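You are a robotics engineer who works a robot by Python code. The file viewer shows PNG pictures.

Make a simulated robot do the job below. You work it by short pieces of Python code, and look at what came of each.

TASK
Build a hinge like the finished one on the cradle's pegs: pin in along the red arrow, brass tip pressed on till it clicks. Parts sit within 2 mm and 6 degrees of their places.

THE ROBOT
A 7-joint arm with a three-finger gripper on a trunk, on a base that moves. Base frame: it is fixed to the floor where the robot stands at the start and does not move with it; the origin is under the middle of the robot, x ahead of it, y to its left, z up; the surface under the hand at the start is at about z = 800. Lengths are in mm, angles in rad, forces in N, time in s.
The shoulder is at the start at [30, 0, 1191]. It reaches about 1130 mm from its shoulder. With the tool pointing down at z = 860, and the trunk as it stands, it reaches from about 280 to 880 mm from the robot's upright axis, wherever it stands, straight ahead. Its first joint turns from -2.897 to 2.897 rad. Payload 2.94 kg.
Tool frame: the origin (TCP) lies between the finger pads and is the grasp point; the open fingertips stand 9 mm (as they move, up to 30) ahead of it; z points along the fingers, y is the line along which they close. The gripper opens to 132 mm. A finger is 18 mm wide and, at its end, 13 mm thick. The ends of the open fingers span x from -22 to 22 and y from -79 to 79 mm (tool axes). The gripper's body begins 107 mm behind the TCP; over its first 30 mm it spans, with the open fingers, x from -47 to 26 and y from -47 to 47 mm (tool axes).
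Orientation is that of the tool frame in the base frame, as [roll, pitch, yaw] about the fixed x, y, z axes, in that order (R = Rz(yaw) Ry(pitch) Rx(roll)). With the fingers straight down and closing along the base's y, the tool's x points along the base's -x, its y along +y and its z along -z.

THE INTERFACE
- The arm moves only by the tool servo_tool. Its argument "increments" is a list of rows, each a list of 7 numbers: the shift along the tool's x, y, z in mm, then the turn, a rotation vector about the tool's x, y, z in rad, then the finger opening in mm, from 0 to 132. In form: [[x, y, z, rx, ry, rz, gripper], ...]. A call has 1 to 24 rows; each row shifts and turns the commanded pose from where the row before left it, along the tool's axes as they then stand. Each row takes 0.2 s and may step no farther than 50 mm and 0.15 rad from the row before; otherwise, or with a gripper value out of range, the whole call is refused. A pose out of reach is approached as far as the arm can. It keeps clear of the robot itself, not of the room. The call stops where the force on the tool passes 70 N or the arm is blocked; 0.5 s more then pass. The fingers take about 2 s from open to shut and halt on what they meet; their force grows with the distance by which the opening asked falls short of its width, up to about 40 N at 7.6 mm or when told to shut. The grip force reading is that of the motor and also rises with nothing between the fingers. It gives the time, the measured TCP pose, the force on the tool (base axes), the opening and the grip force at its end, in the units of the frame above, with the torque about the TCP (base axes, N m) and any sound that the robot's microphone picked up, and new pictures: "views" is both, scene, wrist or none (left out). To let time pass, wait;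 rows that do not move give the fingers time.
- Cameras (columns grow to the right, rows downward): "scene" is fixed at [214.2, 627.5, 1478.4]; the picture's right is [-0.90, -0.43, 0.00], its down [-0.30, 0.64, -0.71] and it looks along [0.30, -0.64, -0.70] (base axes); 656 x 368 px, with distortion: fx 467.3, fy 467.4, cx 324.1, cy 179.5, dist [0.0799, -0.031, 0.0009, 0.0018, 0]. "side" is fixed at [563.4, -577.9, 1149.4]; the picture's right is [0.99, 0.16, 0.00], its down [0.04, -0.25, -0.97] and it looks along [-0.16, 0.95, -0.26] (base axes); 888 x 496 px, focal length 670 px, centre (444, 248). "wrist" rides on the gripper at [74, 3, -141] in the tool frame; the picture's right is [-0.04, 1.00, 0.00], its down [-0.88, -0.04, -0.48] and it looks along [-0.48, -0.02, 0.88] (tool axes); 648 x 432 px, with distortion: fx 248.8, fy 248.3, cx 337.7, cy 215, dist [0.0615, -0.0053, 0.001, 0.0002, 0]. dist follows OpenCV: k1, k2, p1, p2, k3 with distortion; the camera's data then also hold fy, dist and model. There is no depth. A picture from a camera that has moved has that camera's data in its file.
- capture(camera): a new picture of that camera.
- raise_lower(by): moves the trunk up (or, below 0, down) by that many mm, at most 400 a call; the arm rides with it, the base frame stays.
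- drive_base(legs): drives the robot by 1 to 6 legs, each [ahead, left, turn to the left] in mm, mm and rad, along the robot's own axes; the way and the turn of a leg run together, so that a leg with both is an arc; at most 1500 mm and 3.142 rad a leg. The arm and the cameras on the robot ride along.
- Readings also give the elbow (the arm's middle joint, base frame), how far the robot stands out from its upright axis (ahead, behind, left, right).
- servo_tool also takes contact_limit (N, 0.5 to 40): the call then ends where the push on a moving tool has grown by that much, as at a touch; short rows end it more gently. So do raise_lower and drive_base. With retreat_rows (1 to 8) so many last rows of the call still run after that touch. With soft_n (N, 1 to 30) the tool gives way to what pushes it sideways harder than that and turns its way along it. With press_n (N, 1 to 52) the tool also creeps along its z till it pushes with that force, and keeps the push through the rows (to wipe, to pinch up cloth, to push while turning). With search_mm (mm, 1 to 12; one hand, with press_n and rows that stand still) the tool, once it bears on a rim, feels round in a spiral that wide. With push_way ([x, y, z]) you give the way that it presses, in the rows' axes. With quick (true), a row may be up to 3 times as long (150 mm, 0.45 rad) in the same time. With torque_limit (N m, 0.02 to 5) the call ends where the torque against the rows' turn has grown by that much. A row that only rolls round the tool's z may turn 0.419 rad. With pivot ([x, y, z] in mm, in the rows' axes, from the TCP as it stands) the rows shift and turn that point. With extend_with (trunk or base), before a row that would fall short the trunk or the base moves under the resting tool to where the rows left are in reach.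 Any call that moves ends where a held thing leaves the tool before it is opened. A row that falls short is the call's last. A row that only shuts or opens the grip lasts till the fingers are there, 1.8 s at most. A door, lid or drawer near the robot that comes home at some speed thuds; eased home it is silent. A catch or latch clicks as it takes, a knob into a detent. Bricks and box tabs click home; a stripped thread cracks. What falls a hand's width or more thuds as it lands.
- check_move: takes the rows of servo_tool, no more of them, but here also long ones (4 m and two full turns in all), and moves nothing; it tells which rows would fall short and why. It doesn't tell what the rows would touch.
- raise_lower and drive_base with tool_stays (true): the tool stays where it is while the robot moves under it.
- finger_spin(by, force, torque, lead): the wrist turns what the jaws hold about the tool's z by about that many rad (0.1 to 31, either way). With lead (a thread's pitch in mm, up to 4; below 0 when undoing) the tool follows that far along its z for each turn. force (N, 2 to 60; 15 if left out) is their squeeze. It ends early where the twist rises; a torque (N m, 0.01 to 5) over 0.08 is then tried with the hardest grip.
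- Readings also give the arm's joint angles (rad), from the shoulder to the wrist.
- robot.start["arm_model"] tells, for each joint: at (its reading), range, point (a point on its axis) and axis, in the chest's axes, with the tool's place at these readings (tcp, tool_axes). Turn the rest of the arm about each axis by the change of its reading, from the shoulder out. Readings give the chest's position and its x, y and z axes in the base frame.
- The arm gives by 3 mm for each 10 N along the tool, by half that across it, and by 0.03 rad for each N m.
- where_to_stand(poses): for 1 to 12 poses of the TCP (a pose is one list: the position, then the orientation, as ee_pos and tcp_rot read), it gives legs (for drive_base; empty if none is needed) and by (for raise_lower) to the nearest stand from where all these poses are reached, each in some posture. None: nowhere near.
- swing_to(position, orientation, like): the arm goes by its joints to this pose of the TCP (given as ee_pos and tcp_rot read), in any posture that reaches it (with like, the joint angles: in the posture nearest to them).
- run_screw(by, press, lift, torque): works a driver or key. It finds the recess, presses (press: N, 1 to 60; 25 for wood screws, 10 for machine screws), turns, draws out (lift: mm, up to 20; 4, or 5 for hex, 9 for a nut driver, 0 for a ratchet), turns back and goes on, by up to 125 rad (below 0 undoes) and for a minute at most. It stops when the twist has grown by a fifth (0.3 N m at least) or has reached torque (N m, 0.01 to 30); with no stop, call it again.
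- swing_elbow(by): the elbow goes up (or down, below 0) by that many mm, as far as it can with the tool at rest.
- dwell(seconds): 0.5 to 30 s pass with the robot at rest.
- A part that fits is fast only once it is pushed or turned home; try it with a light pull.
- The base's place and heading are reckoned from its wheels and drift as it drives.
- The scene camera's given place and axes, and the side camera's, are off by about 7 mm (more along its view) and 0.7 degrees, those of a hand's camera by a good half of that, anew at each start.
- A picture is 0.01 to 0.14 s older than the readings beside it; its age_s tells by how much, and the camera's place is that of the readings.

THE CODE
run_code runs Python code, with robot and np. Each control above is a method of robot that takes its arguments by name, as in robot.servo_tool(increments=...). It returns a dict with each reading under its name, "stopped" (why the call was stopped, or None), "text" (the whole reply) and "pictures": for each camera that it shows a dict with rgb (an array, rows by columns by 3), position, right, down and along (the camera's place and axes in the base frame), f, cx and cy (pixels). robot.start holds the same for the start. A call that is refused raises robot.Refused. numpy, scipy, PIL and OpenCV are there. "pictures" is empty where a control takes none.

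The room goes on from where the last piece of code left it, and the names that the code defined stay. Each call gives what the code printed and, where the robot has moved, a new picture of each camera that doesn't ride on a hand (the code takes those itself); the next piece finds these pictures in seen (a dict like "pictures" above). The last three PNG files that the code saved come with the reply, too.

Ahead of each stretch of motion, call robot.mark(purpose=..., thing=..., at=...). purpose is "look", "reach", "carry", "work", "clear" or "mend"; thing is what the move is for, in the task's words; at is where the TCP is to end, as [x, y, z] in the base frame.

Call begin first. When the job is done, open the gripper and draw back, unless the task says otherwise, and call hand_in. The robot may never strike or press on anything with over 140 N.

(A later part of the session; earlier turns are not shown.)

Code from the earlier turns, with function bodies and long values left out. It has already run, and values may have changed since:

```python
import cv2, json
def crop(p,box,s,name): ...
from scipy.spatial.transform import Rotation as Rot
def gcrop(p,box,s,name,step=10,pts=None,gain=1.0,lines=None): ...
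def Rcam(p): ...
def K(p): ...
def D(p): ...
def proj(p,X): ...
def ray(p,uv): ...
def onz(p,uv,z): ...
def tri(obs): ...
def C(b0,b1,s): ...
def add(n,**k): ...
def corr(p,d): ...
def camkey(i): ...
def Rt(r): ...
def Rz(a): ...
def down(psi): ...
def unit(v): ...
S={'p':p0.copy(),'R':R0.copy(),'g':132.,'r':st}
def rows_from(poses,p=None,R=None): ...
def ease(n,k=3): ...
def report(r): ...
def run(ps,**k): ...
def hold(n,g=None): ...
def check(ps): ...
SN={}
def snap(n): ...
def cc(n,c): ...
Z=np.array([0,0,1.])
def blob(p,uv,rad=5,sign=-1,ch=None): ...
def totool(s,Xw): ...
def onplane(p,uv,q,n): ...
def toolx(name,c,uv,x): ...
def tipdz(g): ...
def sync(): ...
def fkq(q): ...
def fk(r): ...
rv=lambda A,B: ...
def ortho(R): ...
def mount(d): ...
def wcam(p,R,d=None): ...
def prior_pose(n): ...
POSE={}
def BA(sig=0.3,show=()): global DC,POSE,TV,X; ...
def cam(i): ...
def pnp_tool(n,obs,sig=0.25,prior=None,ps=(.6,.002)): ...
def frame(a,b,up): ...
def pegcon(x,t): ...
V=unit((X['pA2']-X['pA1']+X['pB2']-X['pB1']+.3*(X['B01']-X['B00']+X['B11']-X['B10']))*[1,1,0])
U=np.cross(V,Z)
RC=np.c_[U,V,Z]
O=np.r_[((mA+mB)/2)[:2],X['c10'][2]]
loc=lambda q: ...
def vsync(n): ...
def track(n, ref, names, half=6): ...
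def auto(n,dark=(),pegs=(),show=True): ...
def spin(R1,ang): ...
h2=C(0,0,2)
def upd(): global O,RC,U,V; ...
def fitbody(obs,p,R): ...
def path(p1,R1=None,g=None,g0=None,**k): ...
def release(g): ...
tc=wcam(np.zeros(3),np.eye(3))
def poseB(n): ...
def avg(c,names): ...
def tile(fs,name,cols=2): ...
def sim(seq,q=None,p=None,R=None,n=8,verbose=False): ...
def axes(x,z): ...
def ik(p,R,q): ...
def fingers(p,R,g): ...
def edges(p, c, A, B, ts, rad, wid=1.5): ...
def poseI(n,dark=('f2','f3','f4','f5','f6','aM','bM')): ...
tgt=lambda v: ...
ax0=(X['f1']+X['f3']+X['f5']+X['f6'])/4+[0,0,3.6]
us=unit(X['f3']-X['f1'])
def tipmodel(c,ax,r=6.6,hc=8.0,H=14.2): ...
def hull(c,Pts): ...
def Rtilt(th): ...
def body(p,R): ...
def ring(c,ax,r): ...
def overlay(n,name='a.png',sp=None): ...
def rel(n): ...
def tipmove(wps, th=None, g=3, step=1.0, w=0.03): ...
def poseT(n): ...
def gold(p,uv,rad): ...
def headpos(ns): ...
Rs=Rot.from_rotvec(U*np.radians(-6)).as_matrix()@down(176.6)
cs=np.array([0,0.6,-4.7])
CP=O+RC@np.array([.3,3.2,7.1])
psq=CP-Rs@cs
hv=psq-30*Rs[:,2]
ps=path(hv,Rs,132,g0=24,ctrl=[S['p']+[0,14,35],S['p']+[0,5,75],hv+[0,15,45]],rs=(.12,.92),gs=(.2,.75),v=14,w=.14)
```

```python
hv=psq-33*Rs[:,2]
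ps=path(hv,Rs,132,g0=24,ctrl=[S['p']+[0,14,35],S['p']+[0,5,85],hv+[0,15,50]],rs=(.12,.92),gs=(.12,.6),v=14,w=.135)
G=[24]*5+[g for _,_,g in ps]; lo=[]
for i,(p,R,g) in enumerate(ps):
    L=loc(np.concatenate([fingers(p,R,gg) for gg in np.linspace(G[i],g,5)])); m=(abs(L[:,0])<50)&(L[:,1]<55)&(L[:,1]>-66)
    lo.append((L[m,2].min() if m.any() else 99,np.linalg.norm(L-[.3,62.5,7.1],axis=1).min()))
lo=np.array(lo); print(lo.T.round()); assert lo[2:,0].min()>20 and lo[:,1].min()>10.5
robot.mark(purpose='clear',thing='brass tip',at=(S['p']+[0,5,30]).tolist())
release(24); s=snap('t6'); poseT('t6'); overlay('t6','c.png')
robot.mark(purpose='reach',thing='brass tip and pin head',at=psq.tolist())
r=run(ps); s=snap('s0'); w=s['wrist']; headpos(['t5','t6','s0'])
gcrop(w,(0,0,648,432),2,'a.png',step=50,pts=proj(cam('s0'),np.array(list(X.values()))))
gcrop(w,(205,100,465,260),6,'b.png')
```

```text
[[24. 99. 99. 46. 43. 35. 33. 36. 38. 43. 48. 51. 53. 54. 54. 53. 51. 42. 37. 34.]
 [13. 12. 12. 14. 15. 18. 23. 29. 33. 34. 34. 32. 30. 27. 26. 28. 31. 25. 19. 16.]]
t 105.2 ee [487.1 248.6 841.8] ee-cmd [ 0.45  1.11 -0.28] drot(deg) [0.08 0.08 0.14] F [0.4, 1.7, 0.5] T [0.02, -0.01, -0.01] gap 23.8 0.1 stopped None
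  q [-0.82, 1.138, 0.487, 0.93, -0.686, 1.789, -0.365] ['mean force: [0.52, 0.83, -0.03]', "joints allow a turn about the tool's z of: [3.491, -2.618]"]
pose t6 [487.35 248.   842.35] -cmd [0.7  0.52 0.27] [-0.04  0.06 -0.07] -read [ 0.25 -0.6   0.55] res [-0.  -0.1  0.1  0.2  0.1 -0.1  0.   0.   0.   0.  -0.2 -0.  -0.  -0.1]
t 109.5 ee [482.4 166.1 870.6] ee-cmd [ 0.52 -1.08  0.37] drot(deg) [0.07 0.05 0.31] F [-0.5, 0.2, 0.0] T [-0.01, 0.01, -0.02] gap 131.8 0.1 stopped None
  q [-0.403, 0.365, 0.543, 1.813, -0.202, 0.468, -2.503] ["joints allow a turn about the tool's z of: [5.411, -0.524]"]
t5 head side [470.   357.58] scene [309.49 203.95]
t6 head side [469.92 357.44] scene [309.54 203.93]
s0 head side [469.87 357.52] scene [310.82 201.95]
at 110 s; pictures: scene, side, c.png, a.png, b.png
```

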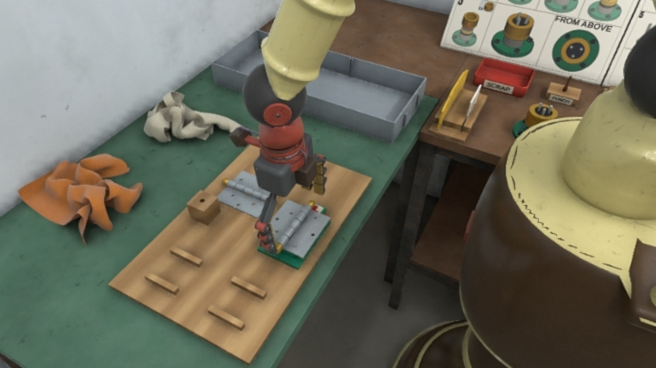

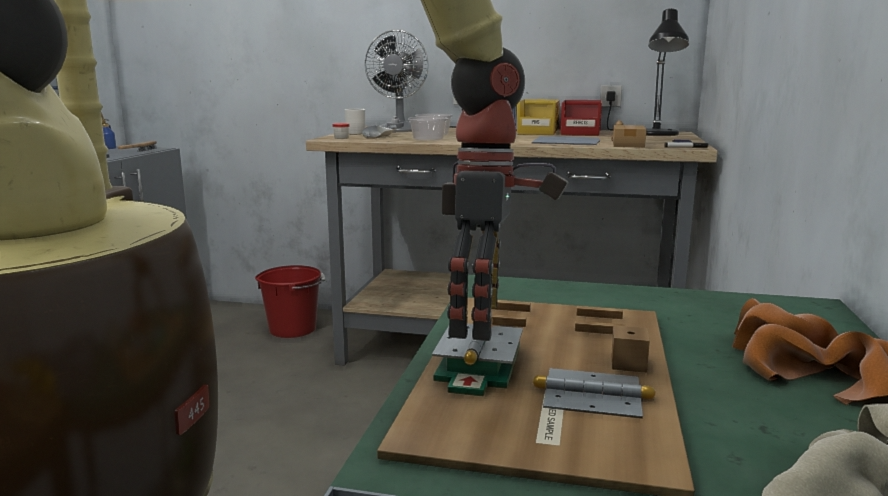

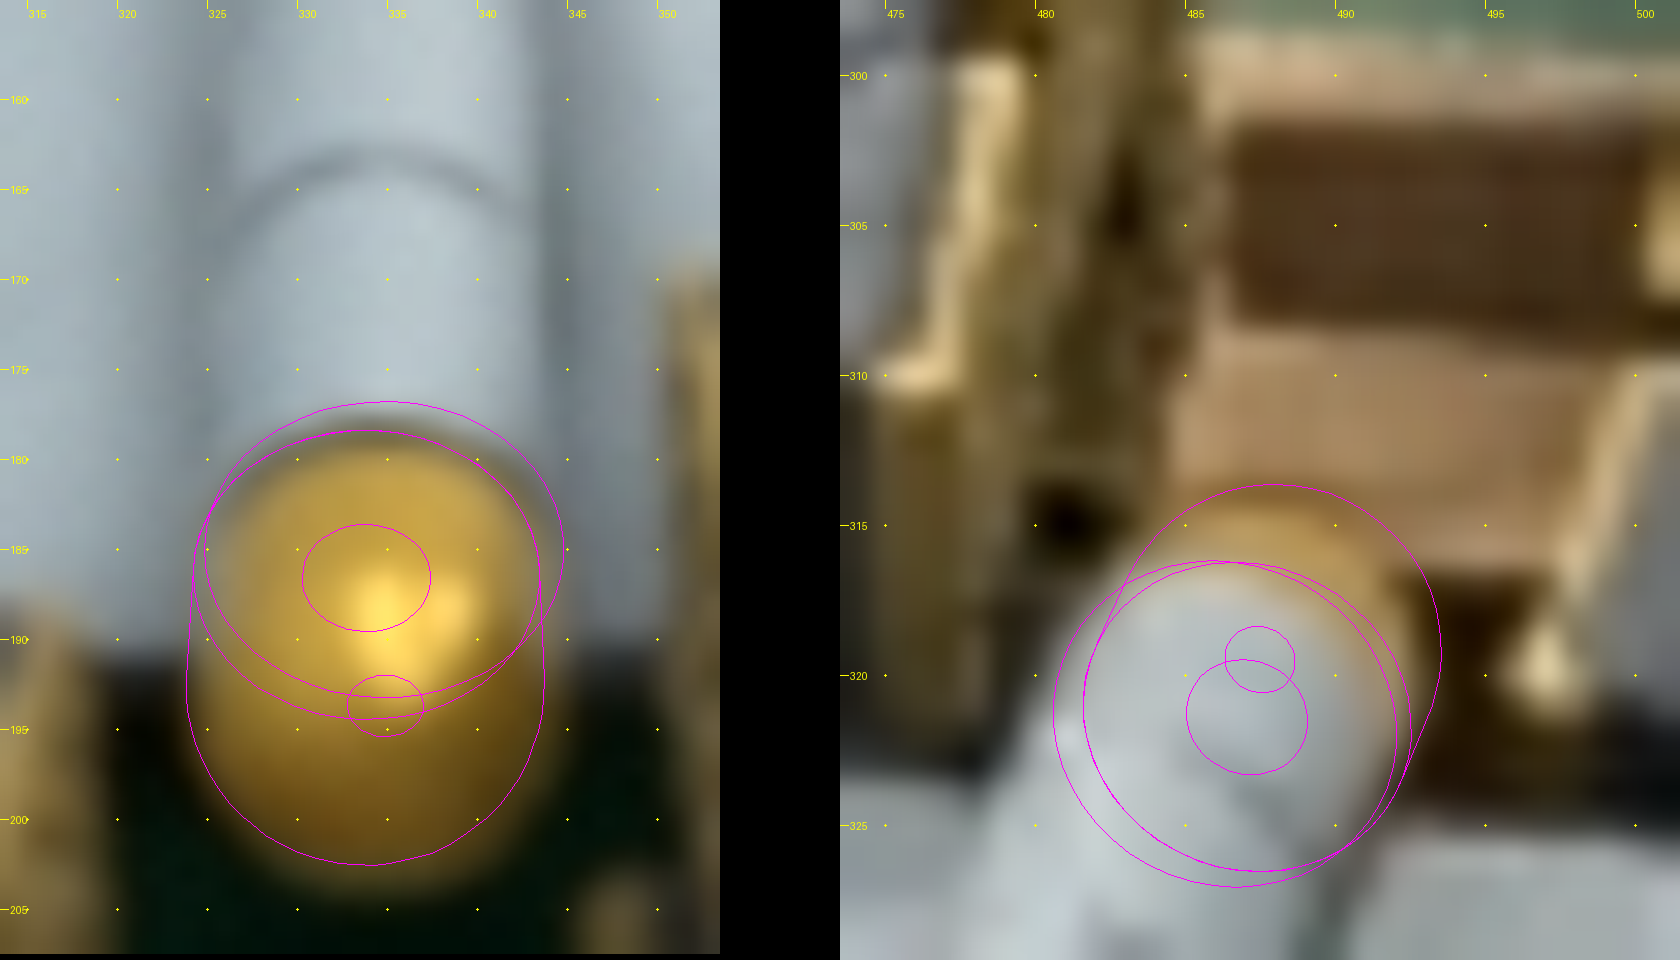

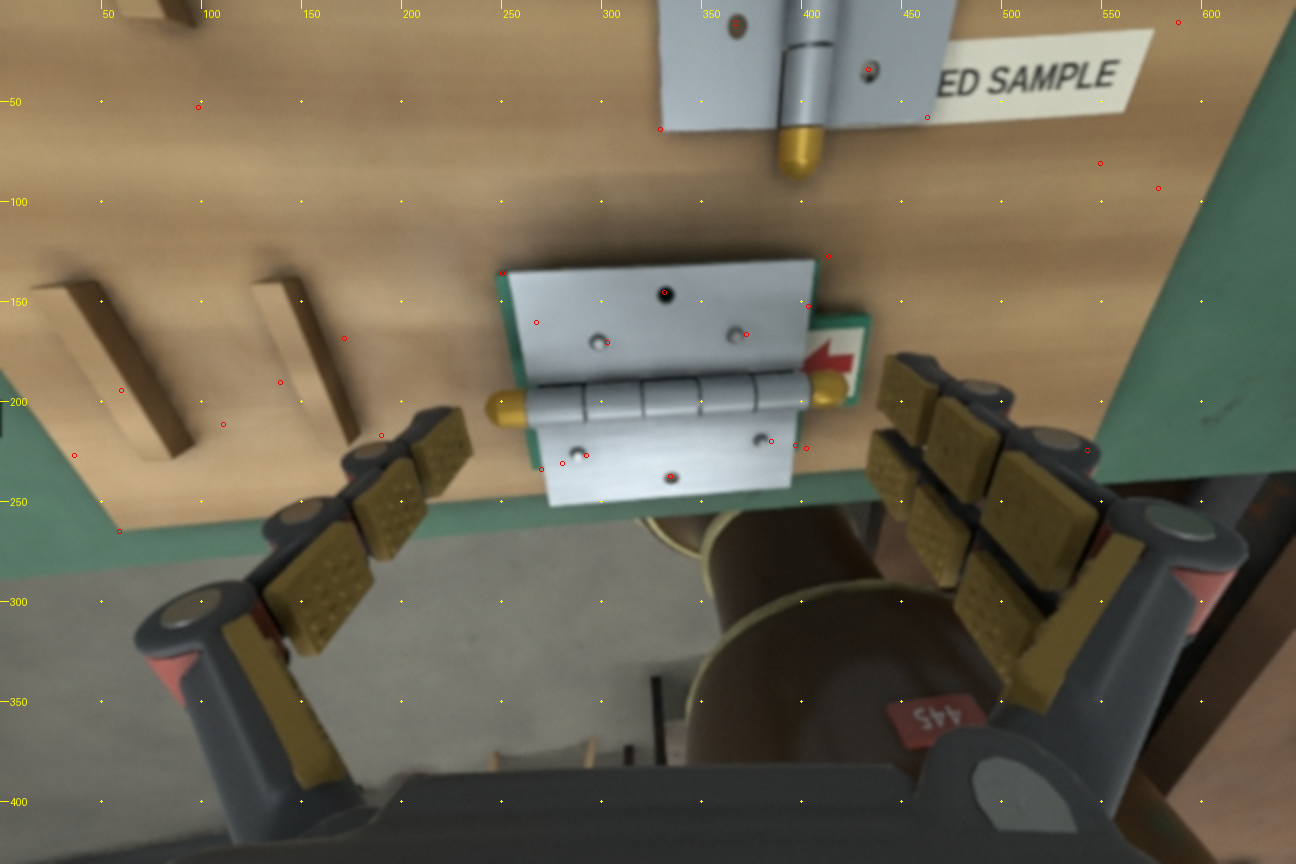

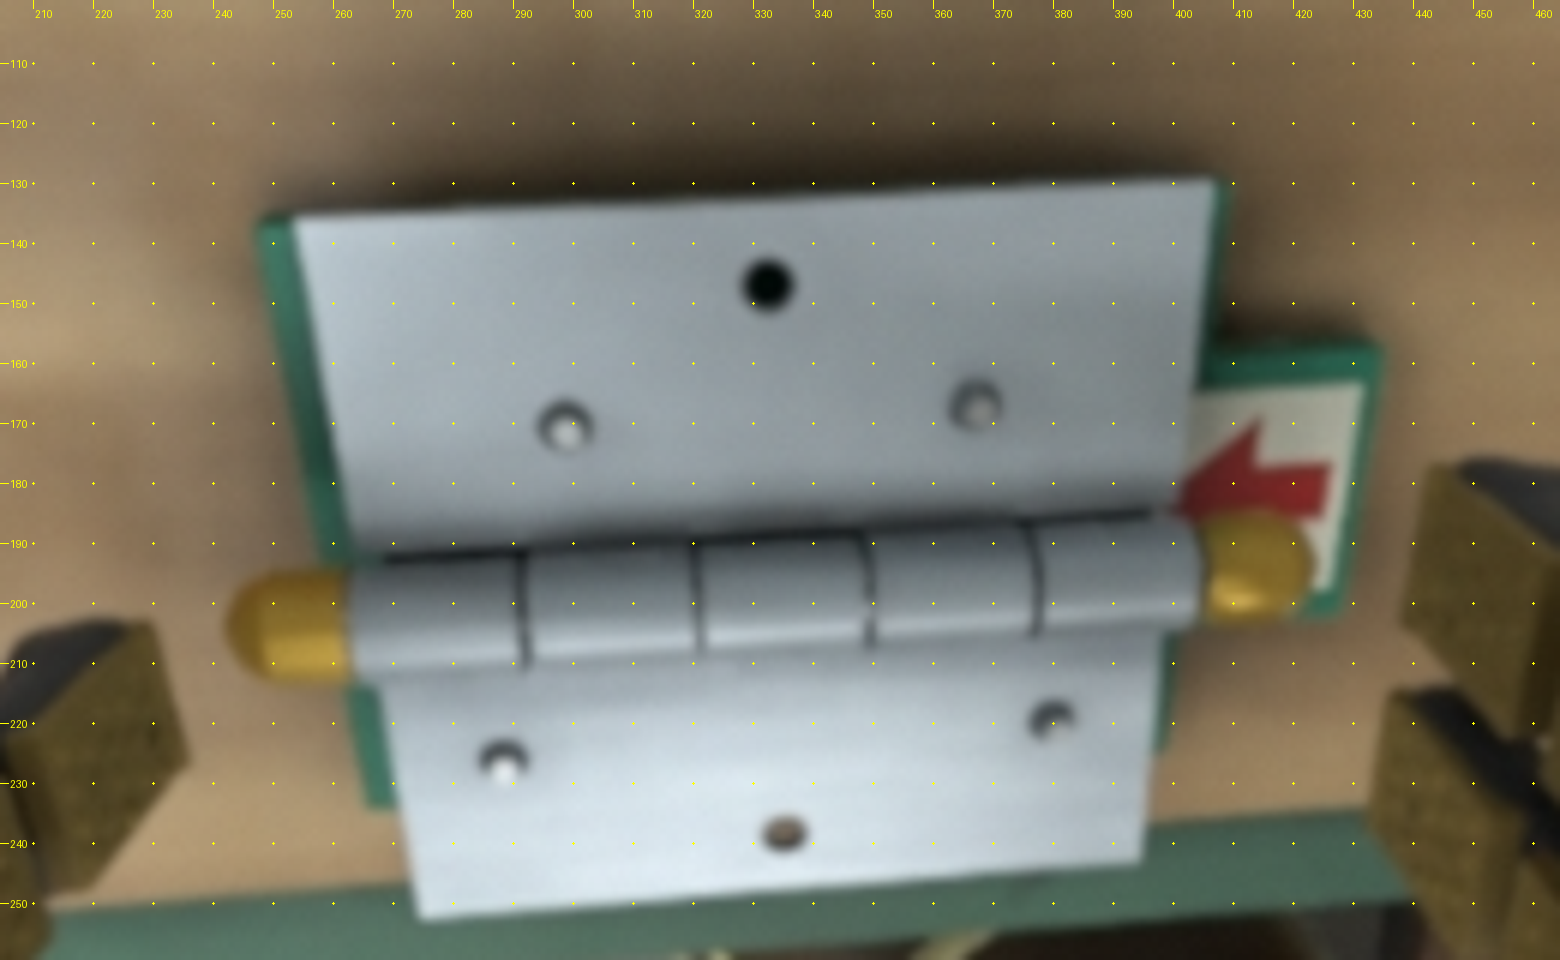

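```python
h=C(205,100,6)
def LP(u,v,z=3.7): return O+RC@np.array([u,v,z],float)
ob=[('bM',blob(w,h(768,286),7)),('aM',blob(w,h(784,834),6)),('f5',blob(w,h2(737,26),9)),('F01',h2(662,131)),('B01',h2(120,529)),(LP(46.1,53.8),h(292,217)),(LP(46.2,-46.2),h(1216,178)),(LP(-45.9,54.1),h(418,920)),(LP(-45.9,-45.9),h(1143,861))]
pnp_tool('s0',ob,sig=.3,ps=(.8,.003))
def endV(n,uv,sg,rr=7,a0=None,ax=None):
    # axial place of a round end from its outline
    a0=LP(.3,0,7.1) if a0 is None else a0; ax=V if ax is None else ax
    c=cam(n); d=ray(c,uv); nn=unit(np.cross(ax,np.cross(d,ax))); v=(onplane(c,uv,a0,nn)-a0)@ax; return v-sg*rr*(1/np.sqrt(1-(d@ax)**2)-1)
e1,e2=endV('s0',h(224,627),1),endV('s0',h(1316,567),-1); print(e1,e2,e1-e2,'head base',endV('s0',h(1203,565),0,a0=LP(.3,0,7.1)-7*unit(ray(cam('s0'),(333,197)))))
print('sample tip end',endV('s0',h2(800,179),-1,a0=ax0,ax=us))
p,R=POSE['s0']; print('ends in tool',(LP(.3,e1-7,7.1)-p)@R,(LP(.3,e2+7,7.1)-p)@R)
for nm,uv,x in[('t9',(151,622),9),('t-9',(191,762),-9),('f22',(1428,466),22),('f4',(1401,625),4),('f-4',(1389,696),-4),('f-22',(1367,822),-22)]:
    print(nm,onplane(tc,h(*uv),np.array([0,0,5.]),Z))
gcrop(w,(230,185,270,220),18,'t1.png',step=5,gain=1.3); gcrop(w,(395,177,435,212),18,'t2.png',step=5,gain=1.3); tile(['t1.png','t2.png'],'a.png')
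```

```text
pose s0 [482.51 166.85 870.04] -cmd [ 0.63 -0.33 -0.2 ] [ 0.25 -0.01  0.59] -read [ 0.11  0.75 -0.56] res [-0.1 -0.5 -0.3 -0.2  0.4 -0.4  0.4  0.2  0.1  0.8  0.1  0.2 -0.3 -0.   0.  -0.2 -0.6  0.2]
69.15394304157964 -62.54640271713733 131.70034575871696 head base -46.884313787844164
sample tip end -65.23409569546142
ends in tool [ -0.08 -58.21  22.16] [-1.27 58.89 33.96]
t9 [  9.08 -65.52   5.  ]
t-9 [ -8.13 -65.28   5.  ]
f22 [21.95 65.49  5.  ]
f4 [ 4.38 65.66  5.  ]
f-4 [-4.14 65.72  5.  ]
f-22 [-20.37  65.71   5.  ]
at 110 s; pictures: a.png
```

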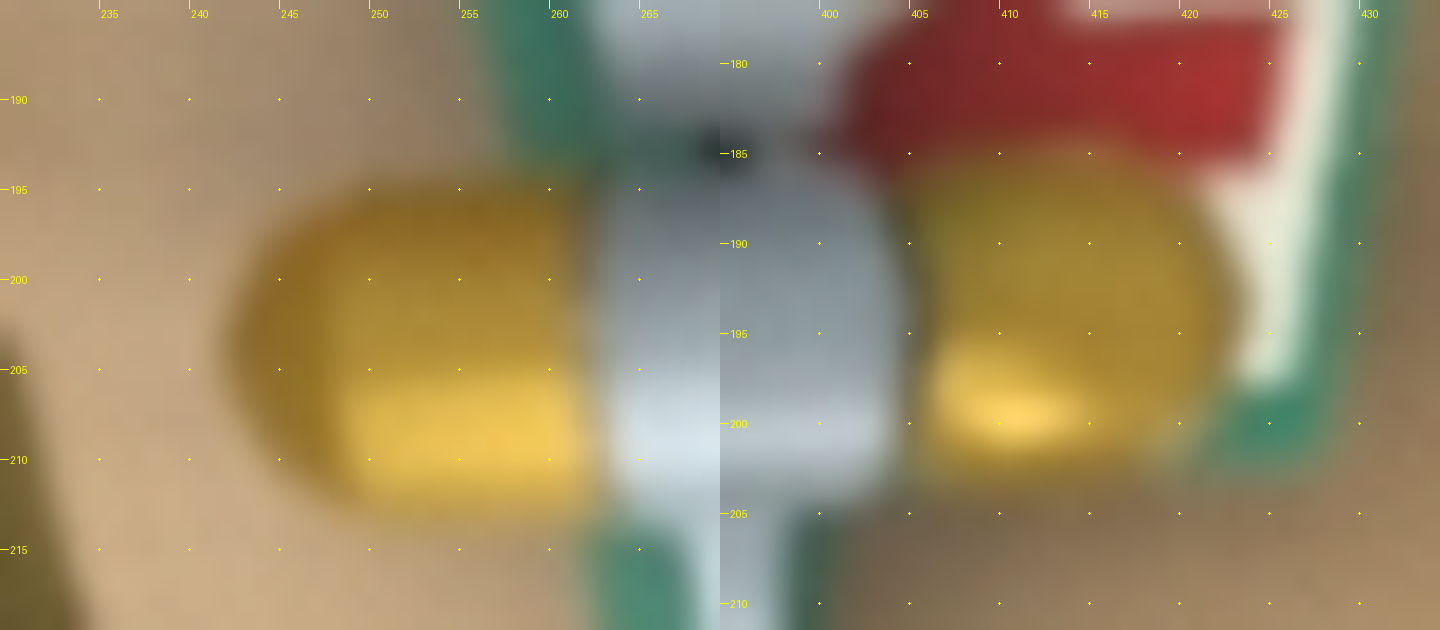

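```python
vsync('s0'); TC=LP(.3,e1-7,7.1)
sq=lambda zt,y=-57.3:TC-Rs@np.array([0,y,zt])
r=run(path(sq(0.5),Rs,132,ctrl=[sq(17)]*2,rs=(0,.3),v=3,k=2),contact_limit=3); s=snap('s1'); w=s['wrist']
def corner(p,uv):
    g=cv2.cvtColor(p['rgb'],cv2.COLOR_RGB2GRAY) if 0 else np.ascontiguousarray(p['rgb'][...,2])
    return cv2.cornerSubPix(g,np.array([[uv]],np.float32),(5,5),(1,1),(3,50,.01))[0,0]
X['aM0'],X['bM0']=[onz(cam('s0'),ob[j][1],O[2]+3.5) for j in(1,0)]
def poseS(n):
    w=SN[n]['wrist']; POSE.pop(n,None)
    o=[(k,blob(w,proj(cam(n),X[k])[0],rd)) for k,rd in[('aM0',7),('bM0',8)]]; pnp_tool(n,o,sig=.2)
    o+=[(k,corner(w,proj(cam(n),X[k])[0])) for k in('F01',)]
    u=proj(cam(n),X['f5'])[0]
    if u[1]>15: o+=[('f5',blob(w,u,10))]
    p,R=pnp_tool(n,o,sig=.25); print('ends in tool',(TC-p)@R,(LP(.3,e2+7,7.1)-p)@R)
poseS('s1')
gcrop(w,(195,120,475,280),5,'b.png')
gcrop(s['side'],(440,325,505,380),12,'a.png',step=5,gain=1.5)
```

```text
t 111.8 ee [480.6 164.5 847.6] ee-cmd [-1.18 -1.15 -1.03] drot(deg) [ 0.08  0.17 -0.21] F [0.1, 0.3, 0.3] T [-0.01, -0.03, 0.01] gap 131.8 0.2 stopped None
  q [-0.4, 0.401, 0.564, 1.796, -0.22, 0.433, -2.477] ["joints allow a turn about the tool's z of: [5.411, -0.524]"]
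pose s1 [481.99 165.06 847.35] -cmd [ 0.21 -0.58 -1.29] [ 0.11  0.16 -0.09] -read [ 1.39  0.56 -0.25] res [ 0.1 -0.1 -0.1 -0. ]
pose s1 [482.07 165.13 847.5 ] -cmd [ 0.29 -0.52 -1.13] [ 0.14  0.14 -0.02] -read [ 1.47  0.63 -0.1 ] res [ 0.2 -0.1  0.1  0.  -0.2 -0. ]
ends in tool [ -0.32 -57.68  -0.55] [-0.26 59.4  11.49]
at 112 s; pictures: scene, side, b.png, a.png
```

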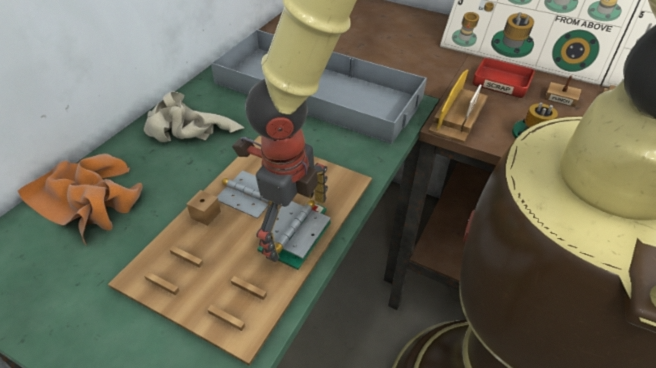

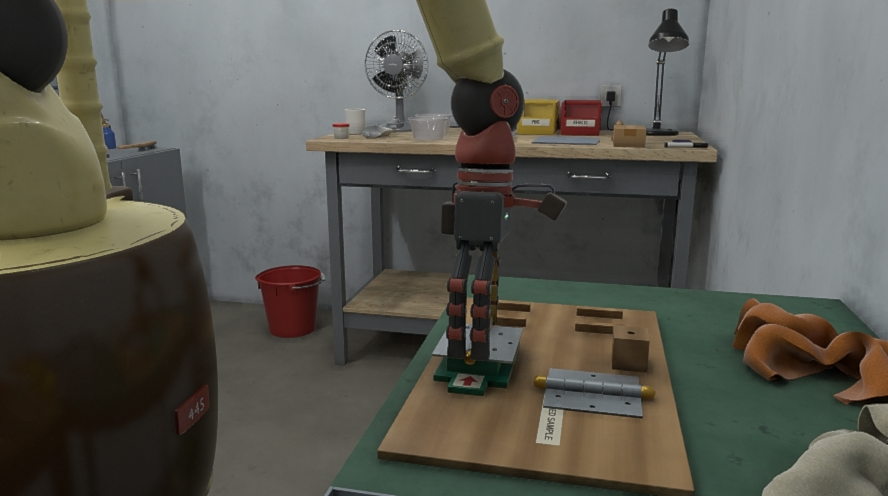

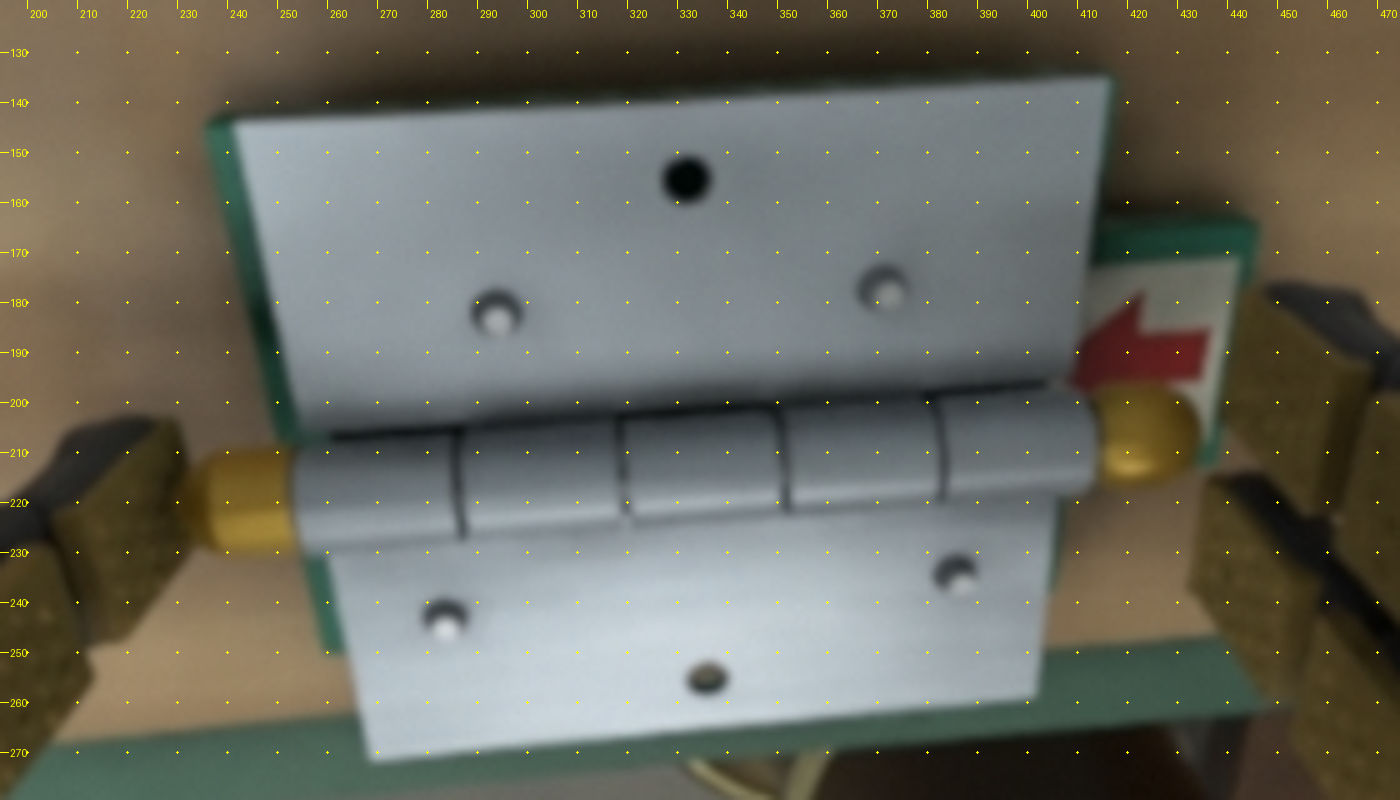

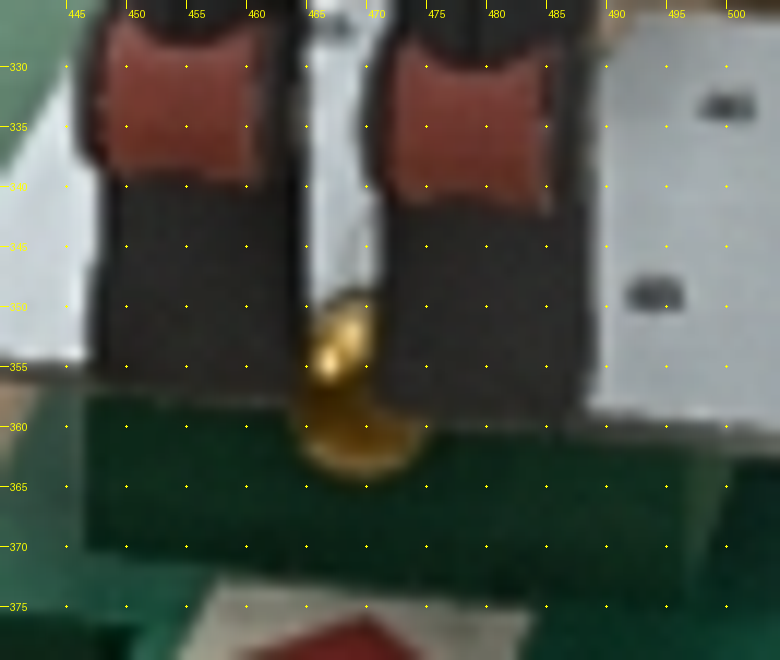

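```python
vsync('s1')
r=run(path(S['p']+S['R']@np.array([-.2,0.1,9.6]),g=132,v=1.7,k=1),contact_limit=5); s=snap('s2'); w=s['wrist']; poseS('s2')
gcrop(w,(195,120,475,290),5,'b.png')
gcrop(s['side'],(440,325,505,380),12,'a.png',step=5,gain=1.5)
```

```text
t 113.4 ee [481.  163.9 838.4] ee-cmd [-0.78 -0.16  0.44] drot(deg) [-0.07  0.03 -0.07] F [-0.7, 0.0, 0.0] T [0.01, 0.02, 0.0] gap 131.8 0.0 stopped None
  q [-0.4, 0.417, 0.572, 1.787, -0.227, 0.417, -2.47] ["joints allow a turn about the tool's z of: [5.411, -0.524]"]
pose s2 [481.02 164.52 838.33] -cmd [-0.76  0.46  0.36] [-0.02 -0.02 -0.02] -read [ 0.02  0.62 -0.07] res [ 0.1  0.  -0.1 -0. ]
pose s2 [481.11 164.58 838.48] -cmd [-0.67  0.51  0.51] [ 0.01 -0.05  0.02] -read [0.11 0.68 0.08] res [ 0.2 -0.   0.   0.1 -0.2 -0.1]
ends in tool [  0.6  -57.37  -9.58] [ 0.61 59.72  2.44]
at 113 s; pictures: scene, side, b.png, a.png
```

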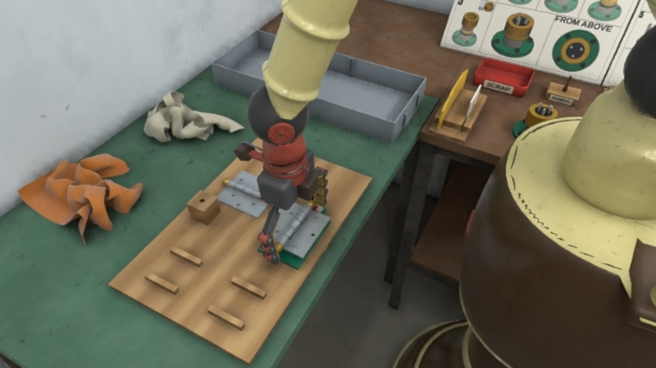

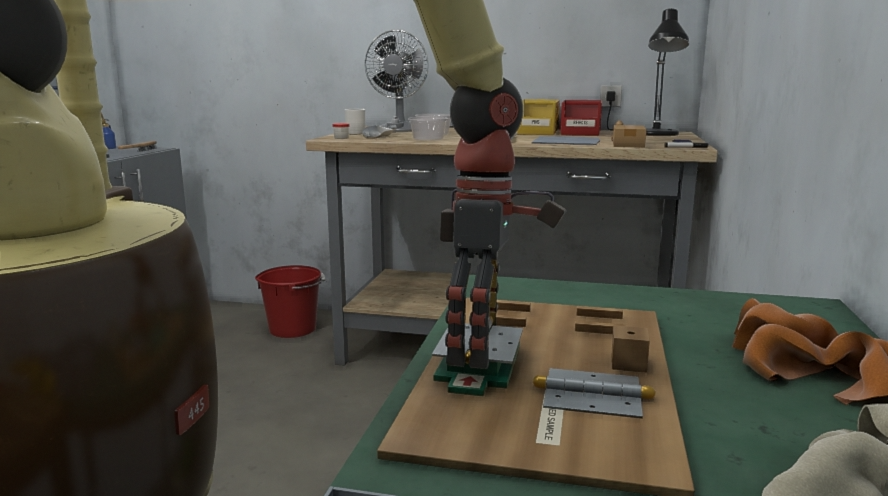

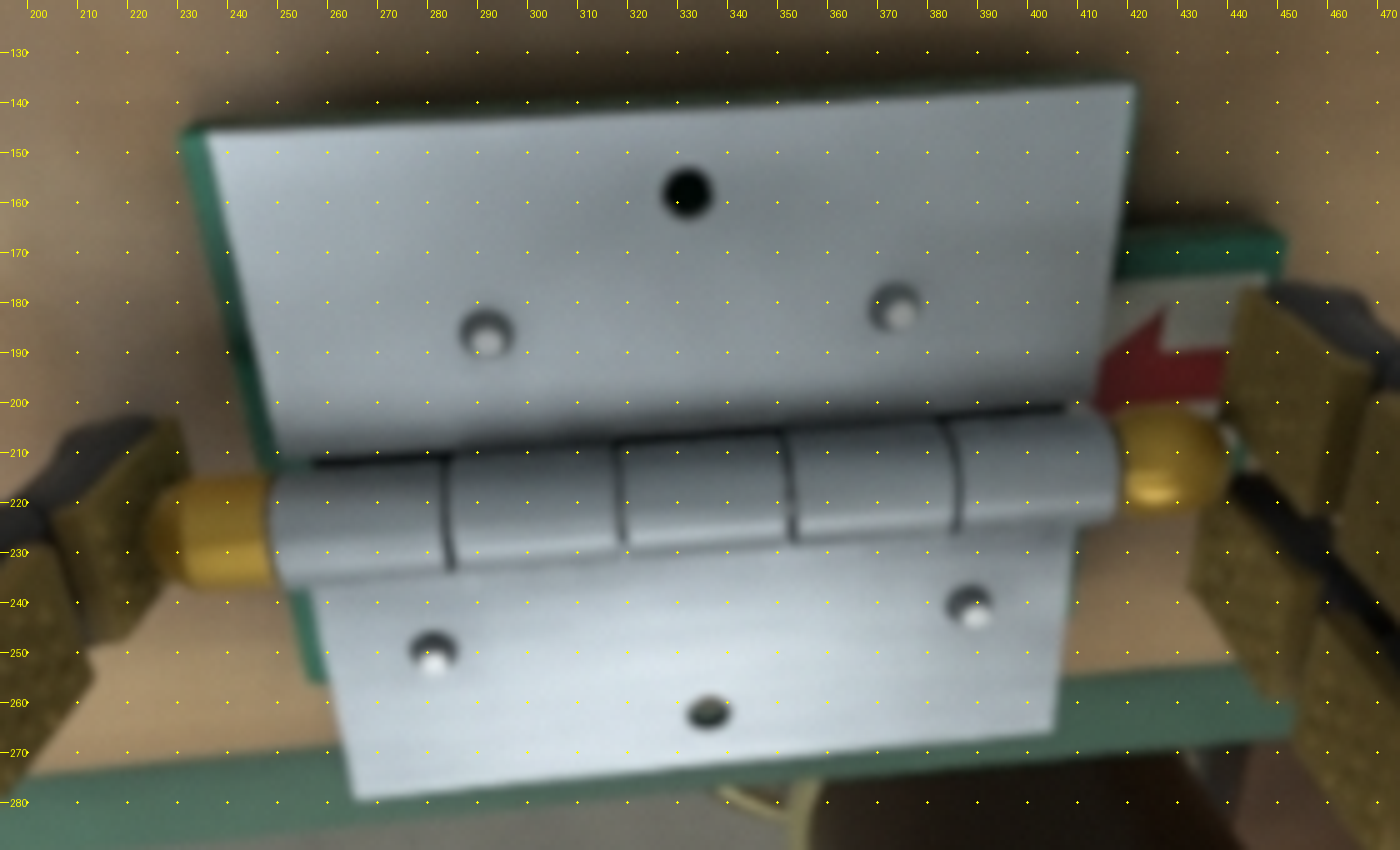

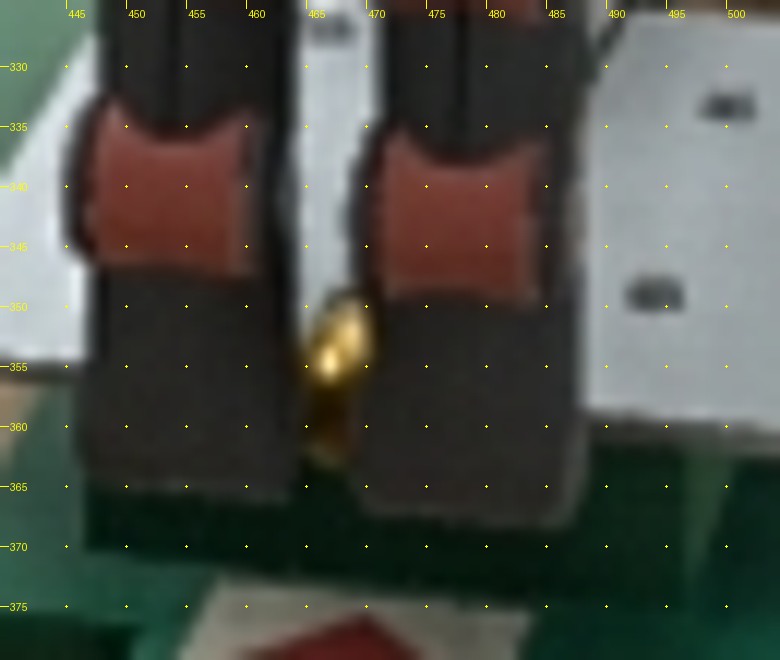

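```python
vsync('s2'); q=S['p']+S['R']@np.array([.3,0,-.9])
robot.mark(purpose='work',thing='brass tip',at=q.tolist())
r=run([(S['p']*.5+q*.5,S['R'],127),(q,S['R'],124),(q,S['R'],118),(q,S['R'],118),(q,S['R'],118)]); print(r['text']); s=snap('s3'); w=s['wrist']; poseS('s3')
gcrop(w,(195,120,475,290),5,'b.png')
gcrop(s['side'],(425,315,530,385),10,'a.png',step=5,gain=1.5)
```

```text
t 120.1 ee [481.7 165.2 840.8] ee-cmd [0.28 0.55 1.43] drot(deg) [-0.18  0.2  -0.09] F [-0.7, -0.6, 3.3] T [0.04, 0.03, -0.02] gap 127.7 37.2 stopped None
  q [-0.401, 0.417, 0.569, 1.785, -0.225, 0.428, -2.471] ['mean force: [-0.45, -0.57, 2.8]', "joints allow a turn about the tool's z of: [5.411, -0.524]", 'heard: snap']
time: 120.1
ee_pos: [481.7, 165.2, 840.8]
tcp_rot: [3.036, 0.005, -0.061]
wrist_force: [-0.7, -0.6, 3.3]
mean force: [-0.45, -0.57, 2.8]
ft_torque: [0.04, 0.03, -0.02]
finger_gap: 127.7
grip_force: 37.2
joint angles: [-0.401, 0.417, 0.569, 1.785, -0.225, 0.428, -2.471]
elbow: [306.4, 117.8, 1480.2]
joints allow a turn about the tool's z of: [5.411, -0.524]
trunk travel left (down, up): [-255.0, 285.0]
robot x, y, heading: [1.2, 1.2, -0.002]
stands out: [579.0, 270.0, 278.0, 270.0]
chest position: [4.8, 3.1, 1186.5]
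chest axes: [[1.0, 0.0, -0.0041], [0.0, 1.0, -0.0023], [0.0041, 0.0023, 1.0]]
heard: snap
pose s3 [481.77 165.05 839.92] -cmd [0.35 0.4  0.54] [-0.2   0.17 -0.04] -read [ 0.07 -0.15 -0.88] res [ 0.1 -0.  -0.1  0. ]
pose s3 [481.75 165.12 839.88] -cmd [0.33 0.47 0.51] [-0.15  0.18  0.05] -read [ 0.05 -0.08 -0.92] res [ 0.1 -0.   0.2 -0.  -0.3  0. ]
ends in tool [  0.04 -56.9   -8.29] [-0.04 60.15  4.07]
at 121 s; pictures: scene, side, b.png, a.png
```

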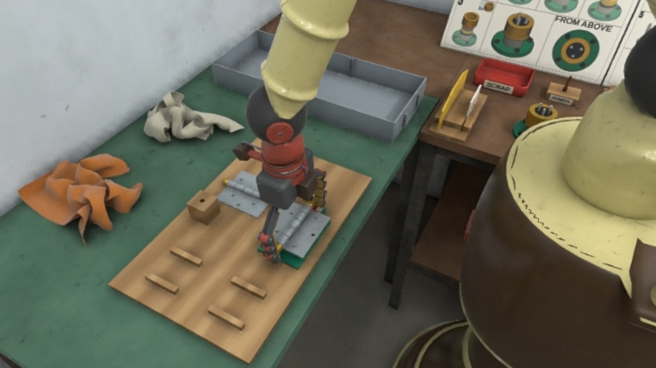

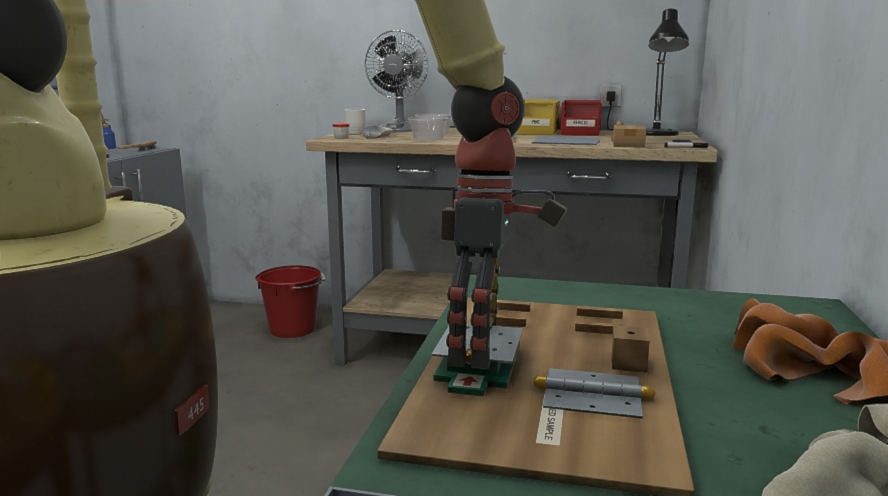

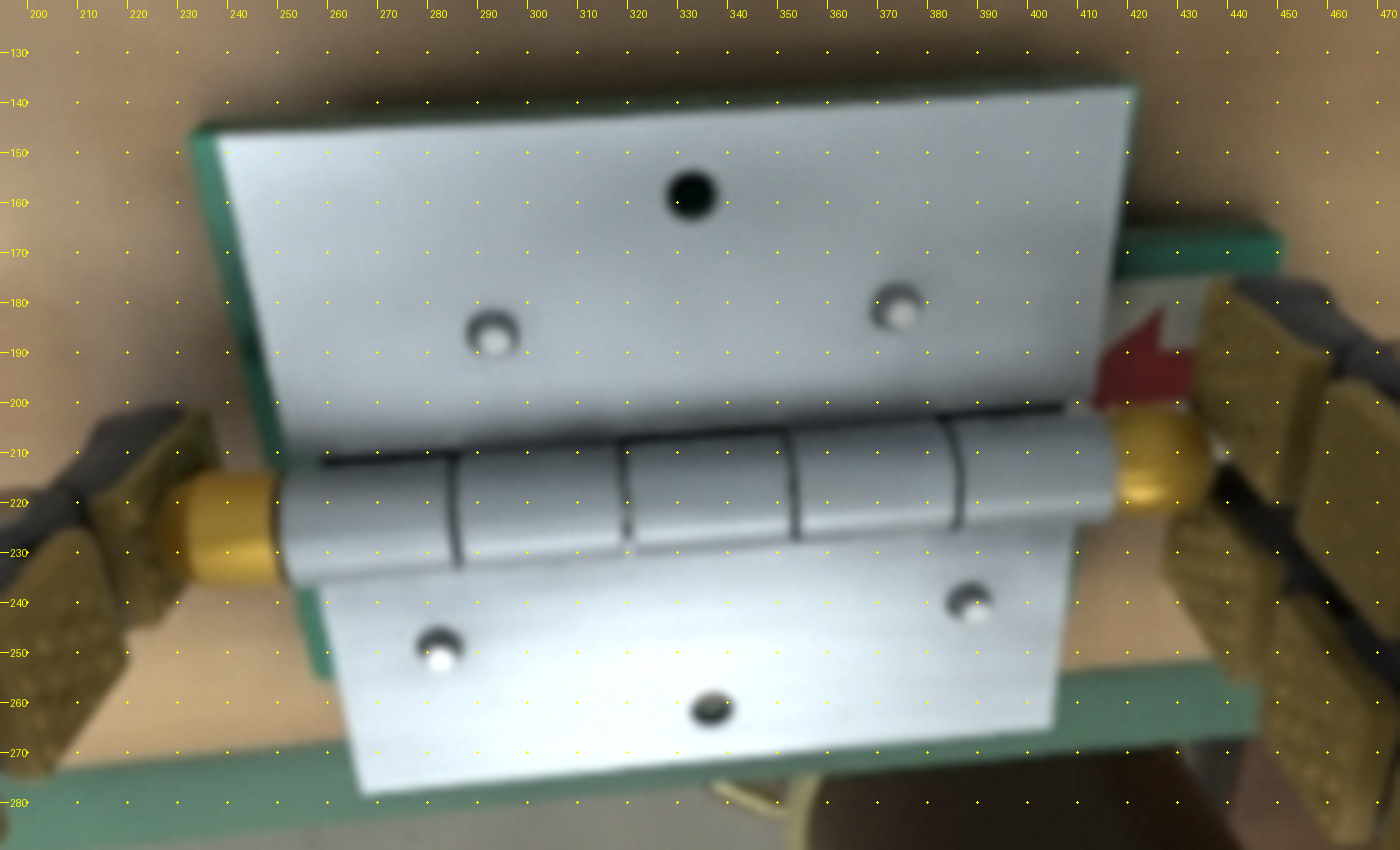

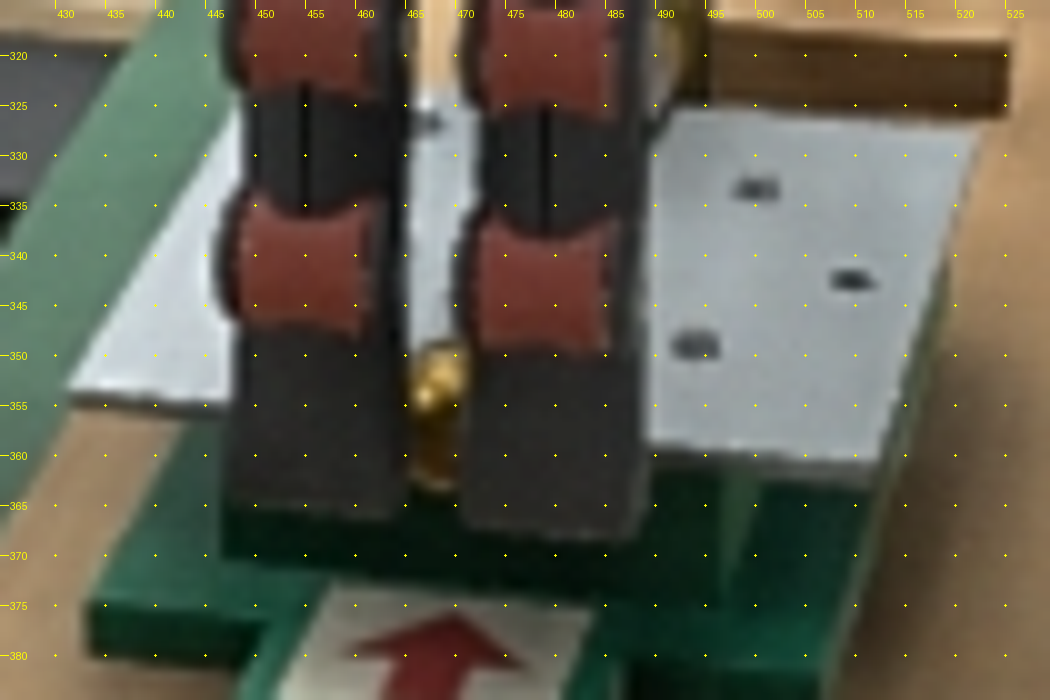

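```python
vsync('s3'); q=S['p']-6.2*V
robot.mark(purpose='mend',thing='cradle',at=q.tolist())
r=run(path(q,g=118,v=1.3,k=1),contact_limit=14); s=snap('s4'); w=s['wrist']
def shift(c,n0,n1,box):
    a,b=[cv2.GaussianBlur(SN[n][c]['rgb'].astype(np.float32)@np.array([-1,1,0],np.float32),(0,0),.7) for n in(n0,n1)]
    T=a[box[1]:box[3],box[0]:box[2]]; M_=np.array([[1,0,box[0]],[0,1,box[1]]],np.float32)
    _,M_=cv2.findTransformECC(T,b,M_,cv2.MOTION_TRANSLATION,(3,100,1e-6),None,1); return M_[:,2]-box[:2]
def cradle(n):
    out=[]
    for c,box,Q in[('side',(443,384,490,402),LP(0,-86,-22)),('side',(495,375,514,394),LP(42,-60,-22)),('scene',(288,258,312,274),LP(-42,60,-22))]:
        d=shift(c,'hP',n,box); J=np.array([proj(cam(c),Q+e)[0]-proj(cam(c),Q)[0] for e in(U,V)]).T; out.append(np.linalg.solve(J,d))
    print(n,'cradle shift (U,V)',out)
for n in('s0','s3','s4'): cradle(n)
gcrop(w,(195,120,475,290),5,'b.png')
gcrop(s['side'],(425,315,530,405),10,'a.png',step=5,gain=1.5)
```

```text
t 122.3 ee [481.4 160.9 842.5] ee-cmd [0.02 1.97 2.62] drot(deg) [-0.03 -0.1  -0.26] F [-0.2, 6.3, 4.3] T [-0.08, -0.03, -0.09] gap 127.7 37.1 stopped None
  q [-0.391, 0.414, 0.571, 1.791, -0.229, 0.421, -2.477] ["joints allow a turn about the tool's z of: [5.411, -0.524]"]
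s0 cradle shift (U,V) [array([-0.44,  4.08]), array([0.12, 3.54]), array([-0.02,  3.94])]
s3 cradle shift (U,V) [array([-0.43,  4.21]), array([0.29, 3.61]), array([-0.16,  4.1 ])]
s4 cradle shift (U,V) [array([0.1 , 1.81]), array([0.14, 1.37]), array([0.13, 1.75])]
at 123 s; pictures: scene, side, b.png, a.png
```

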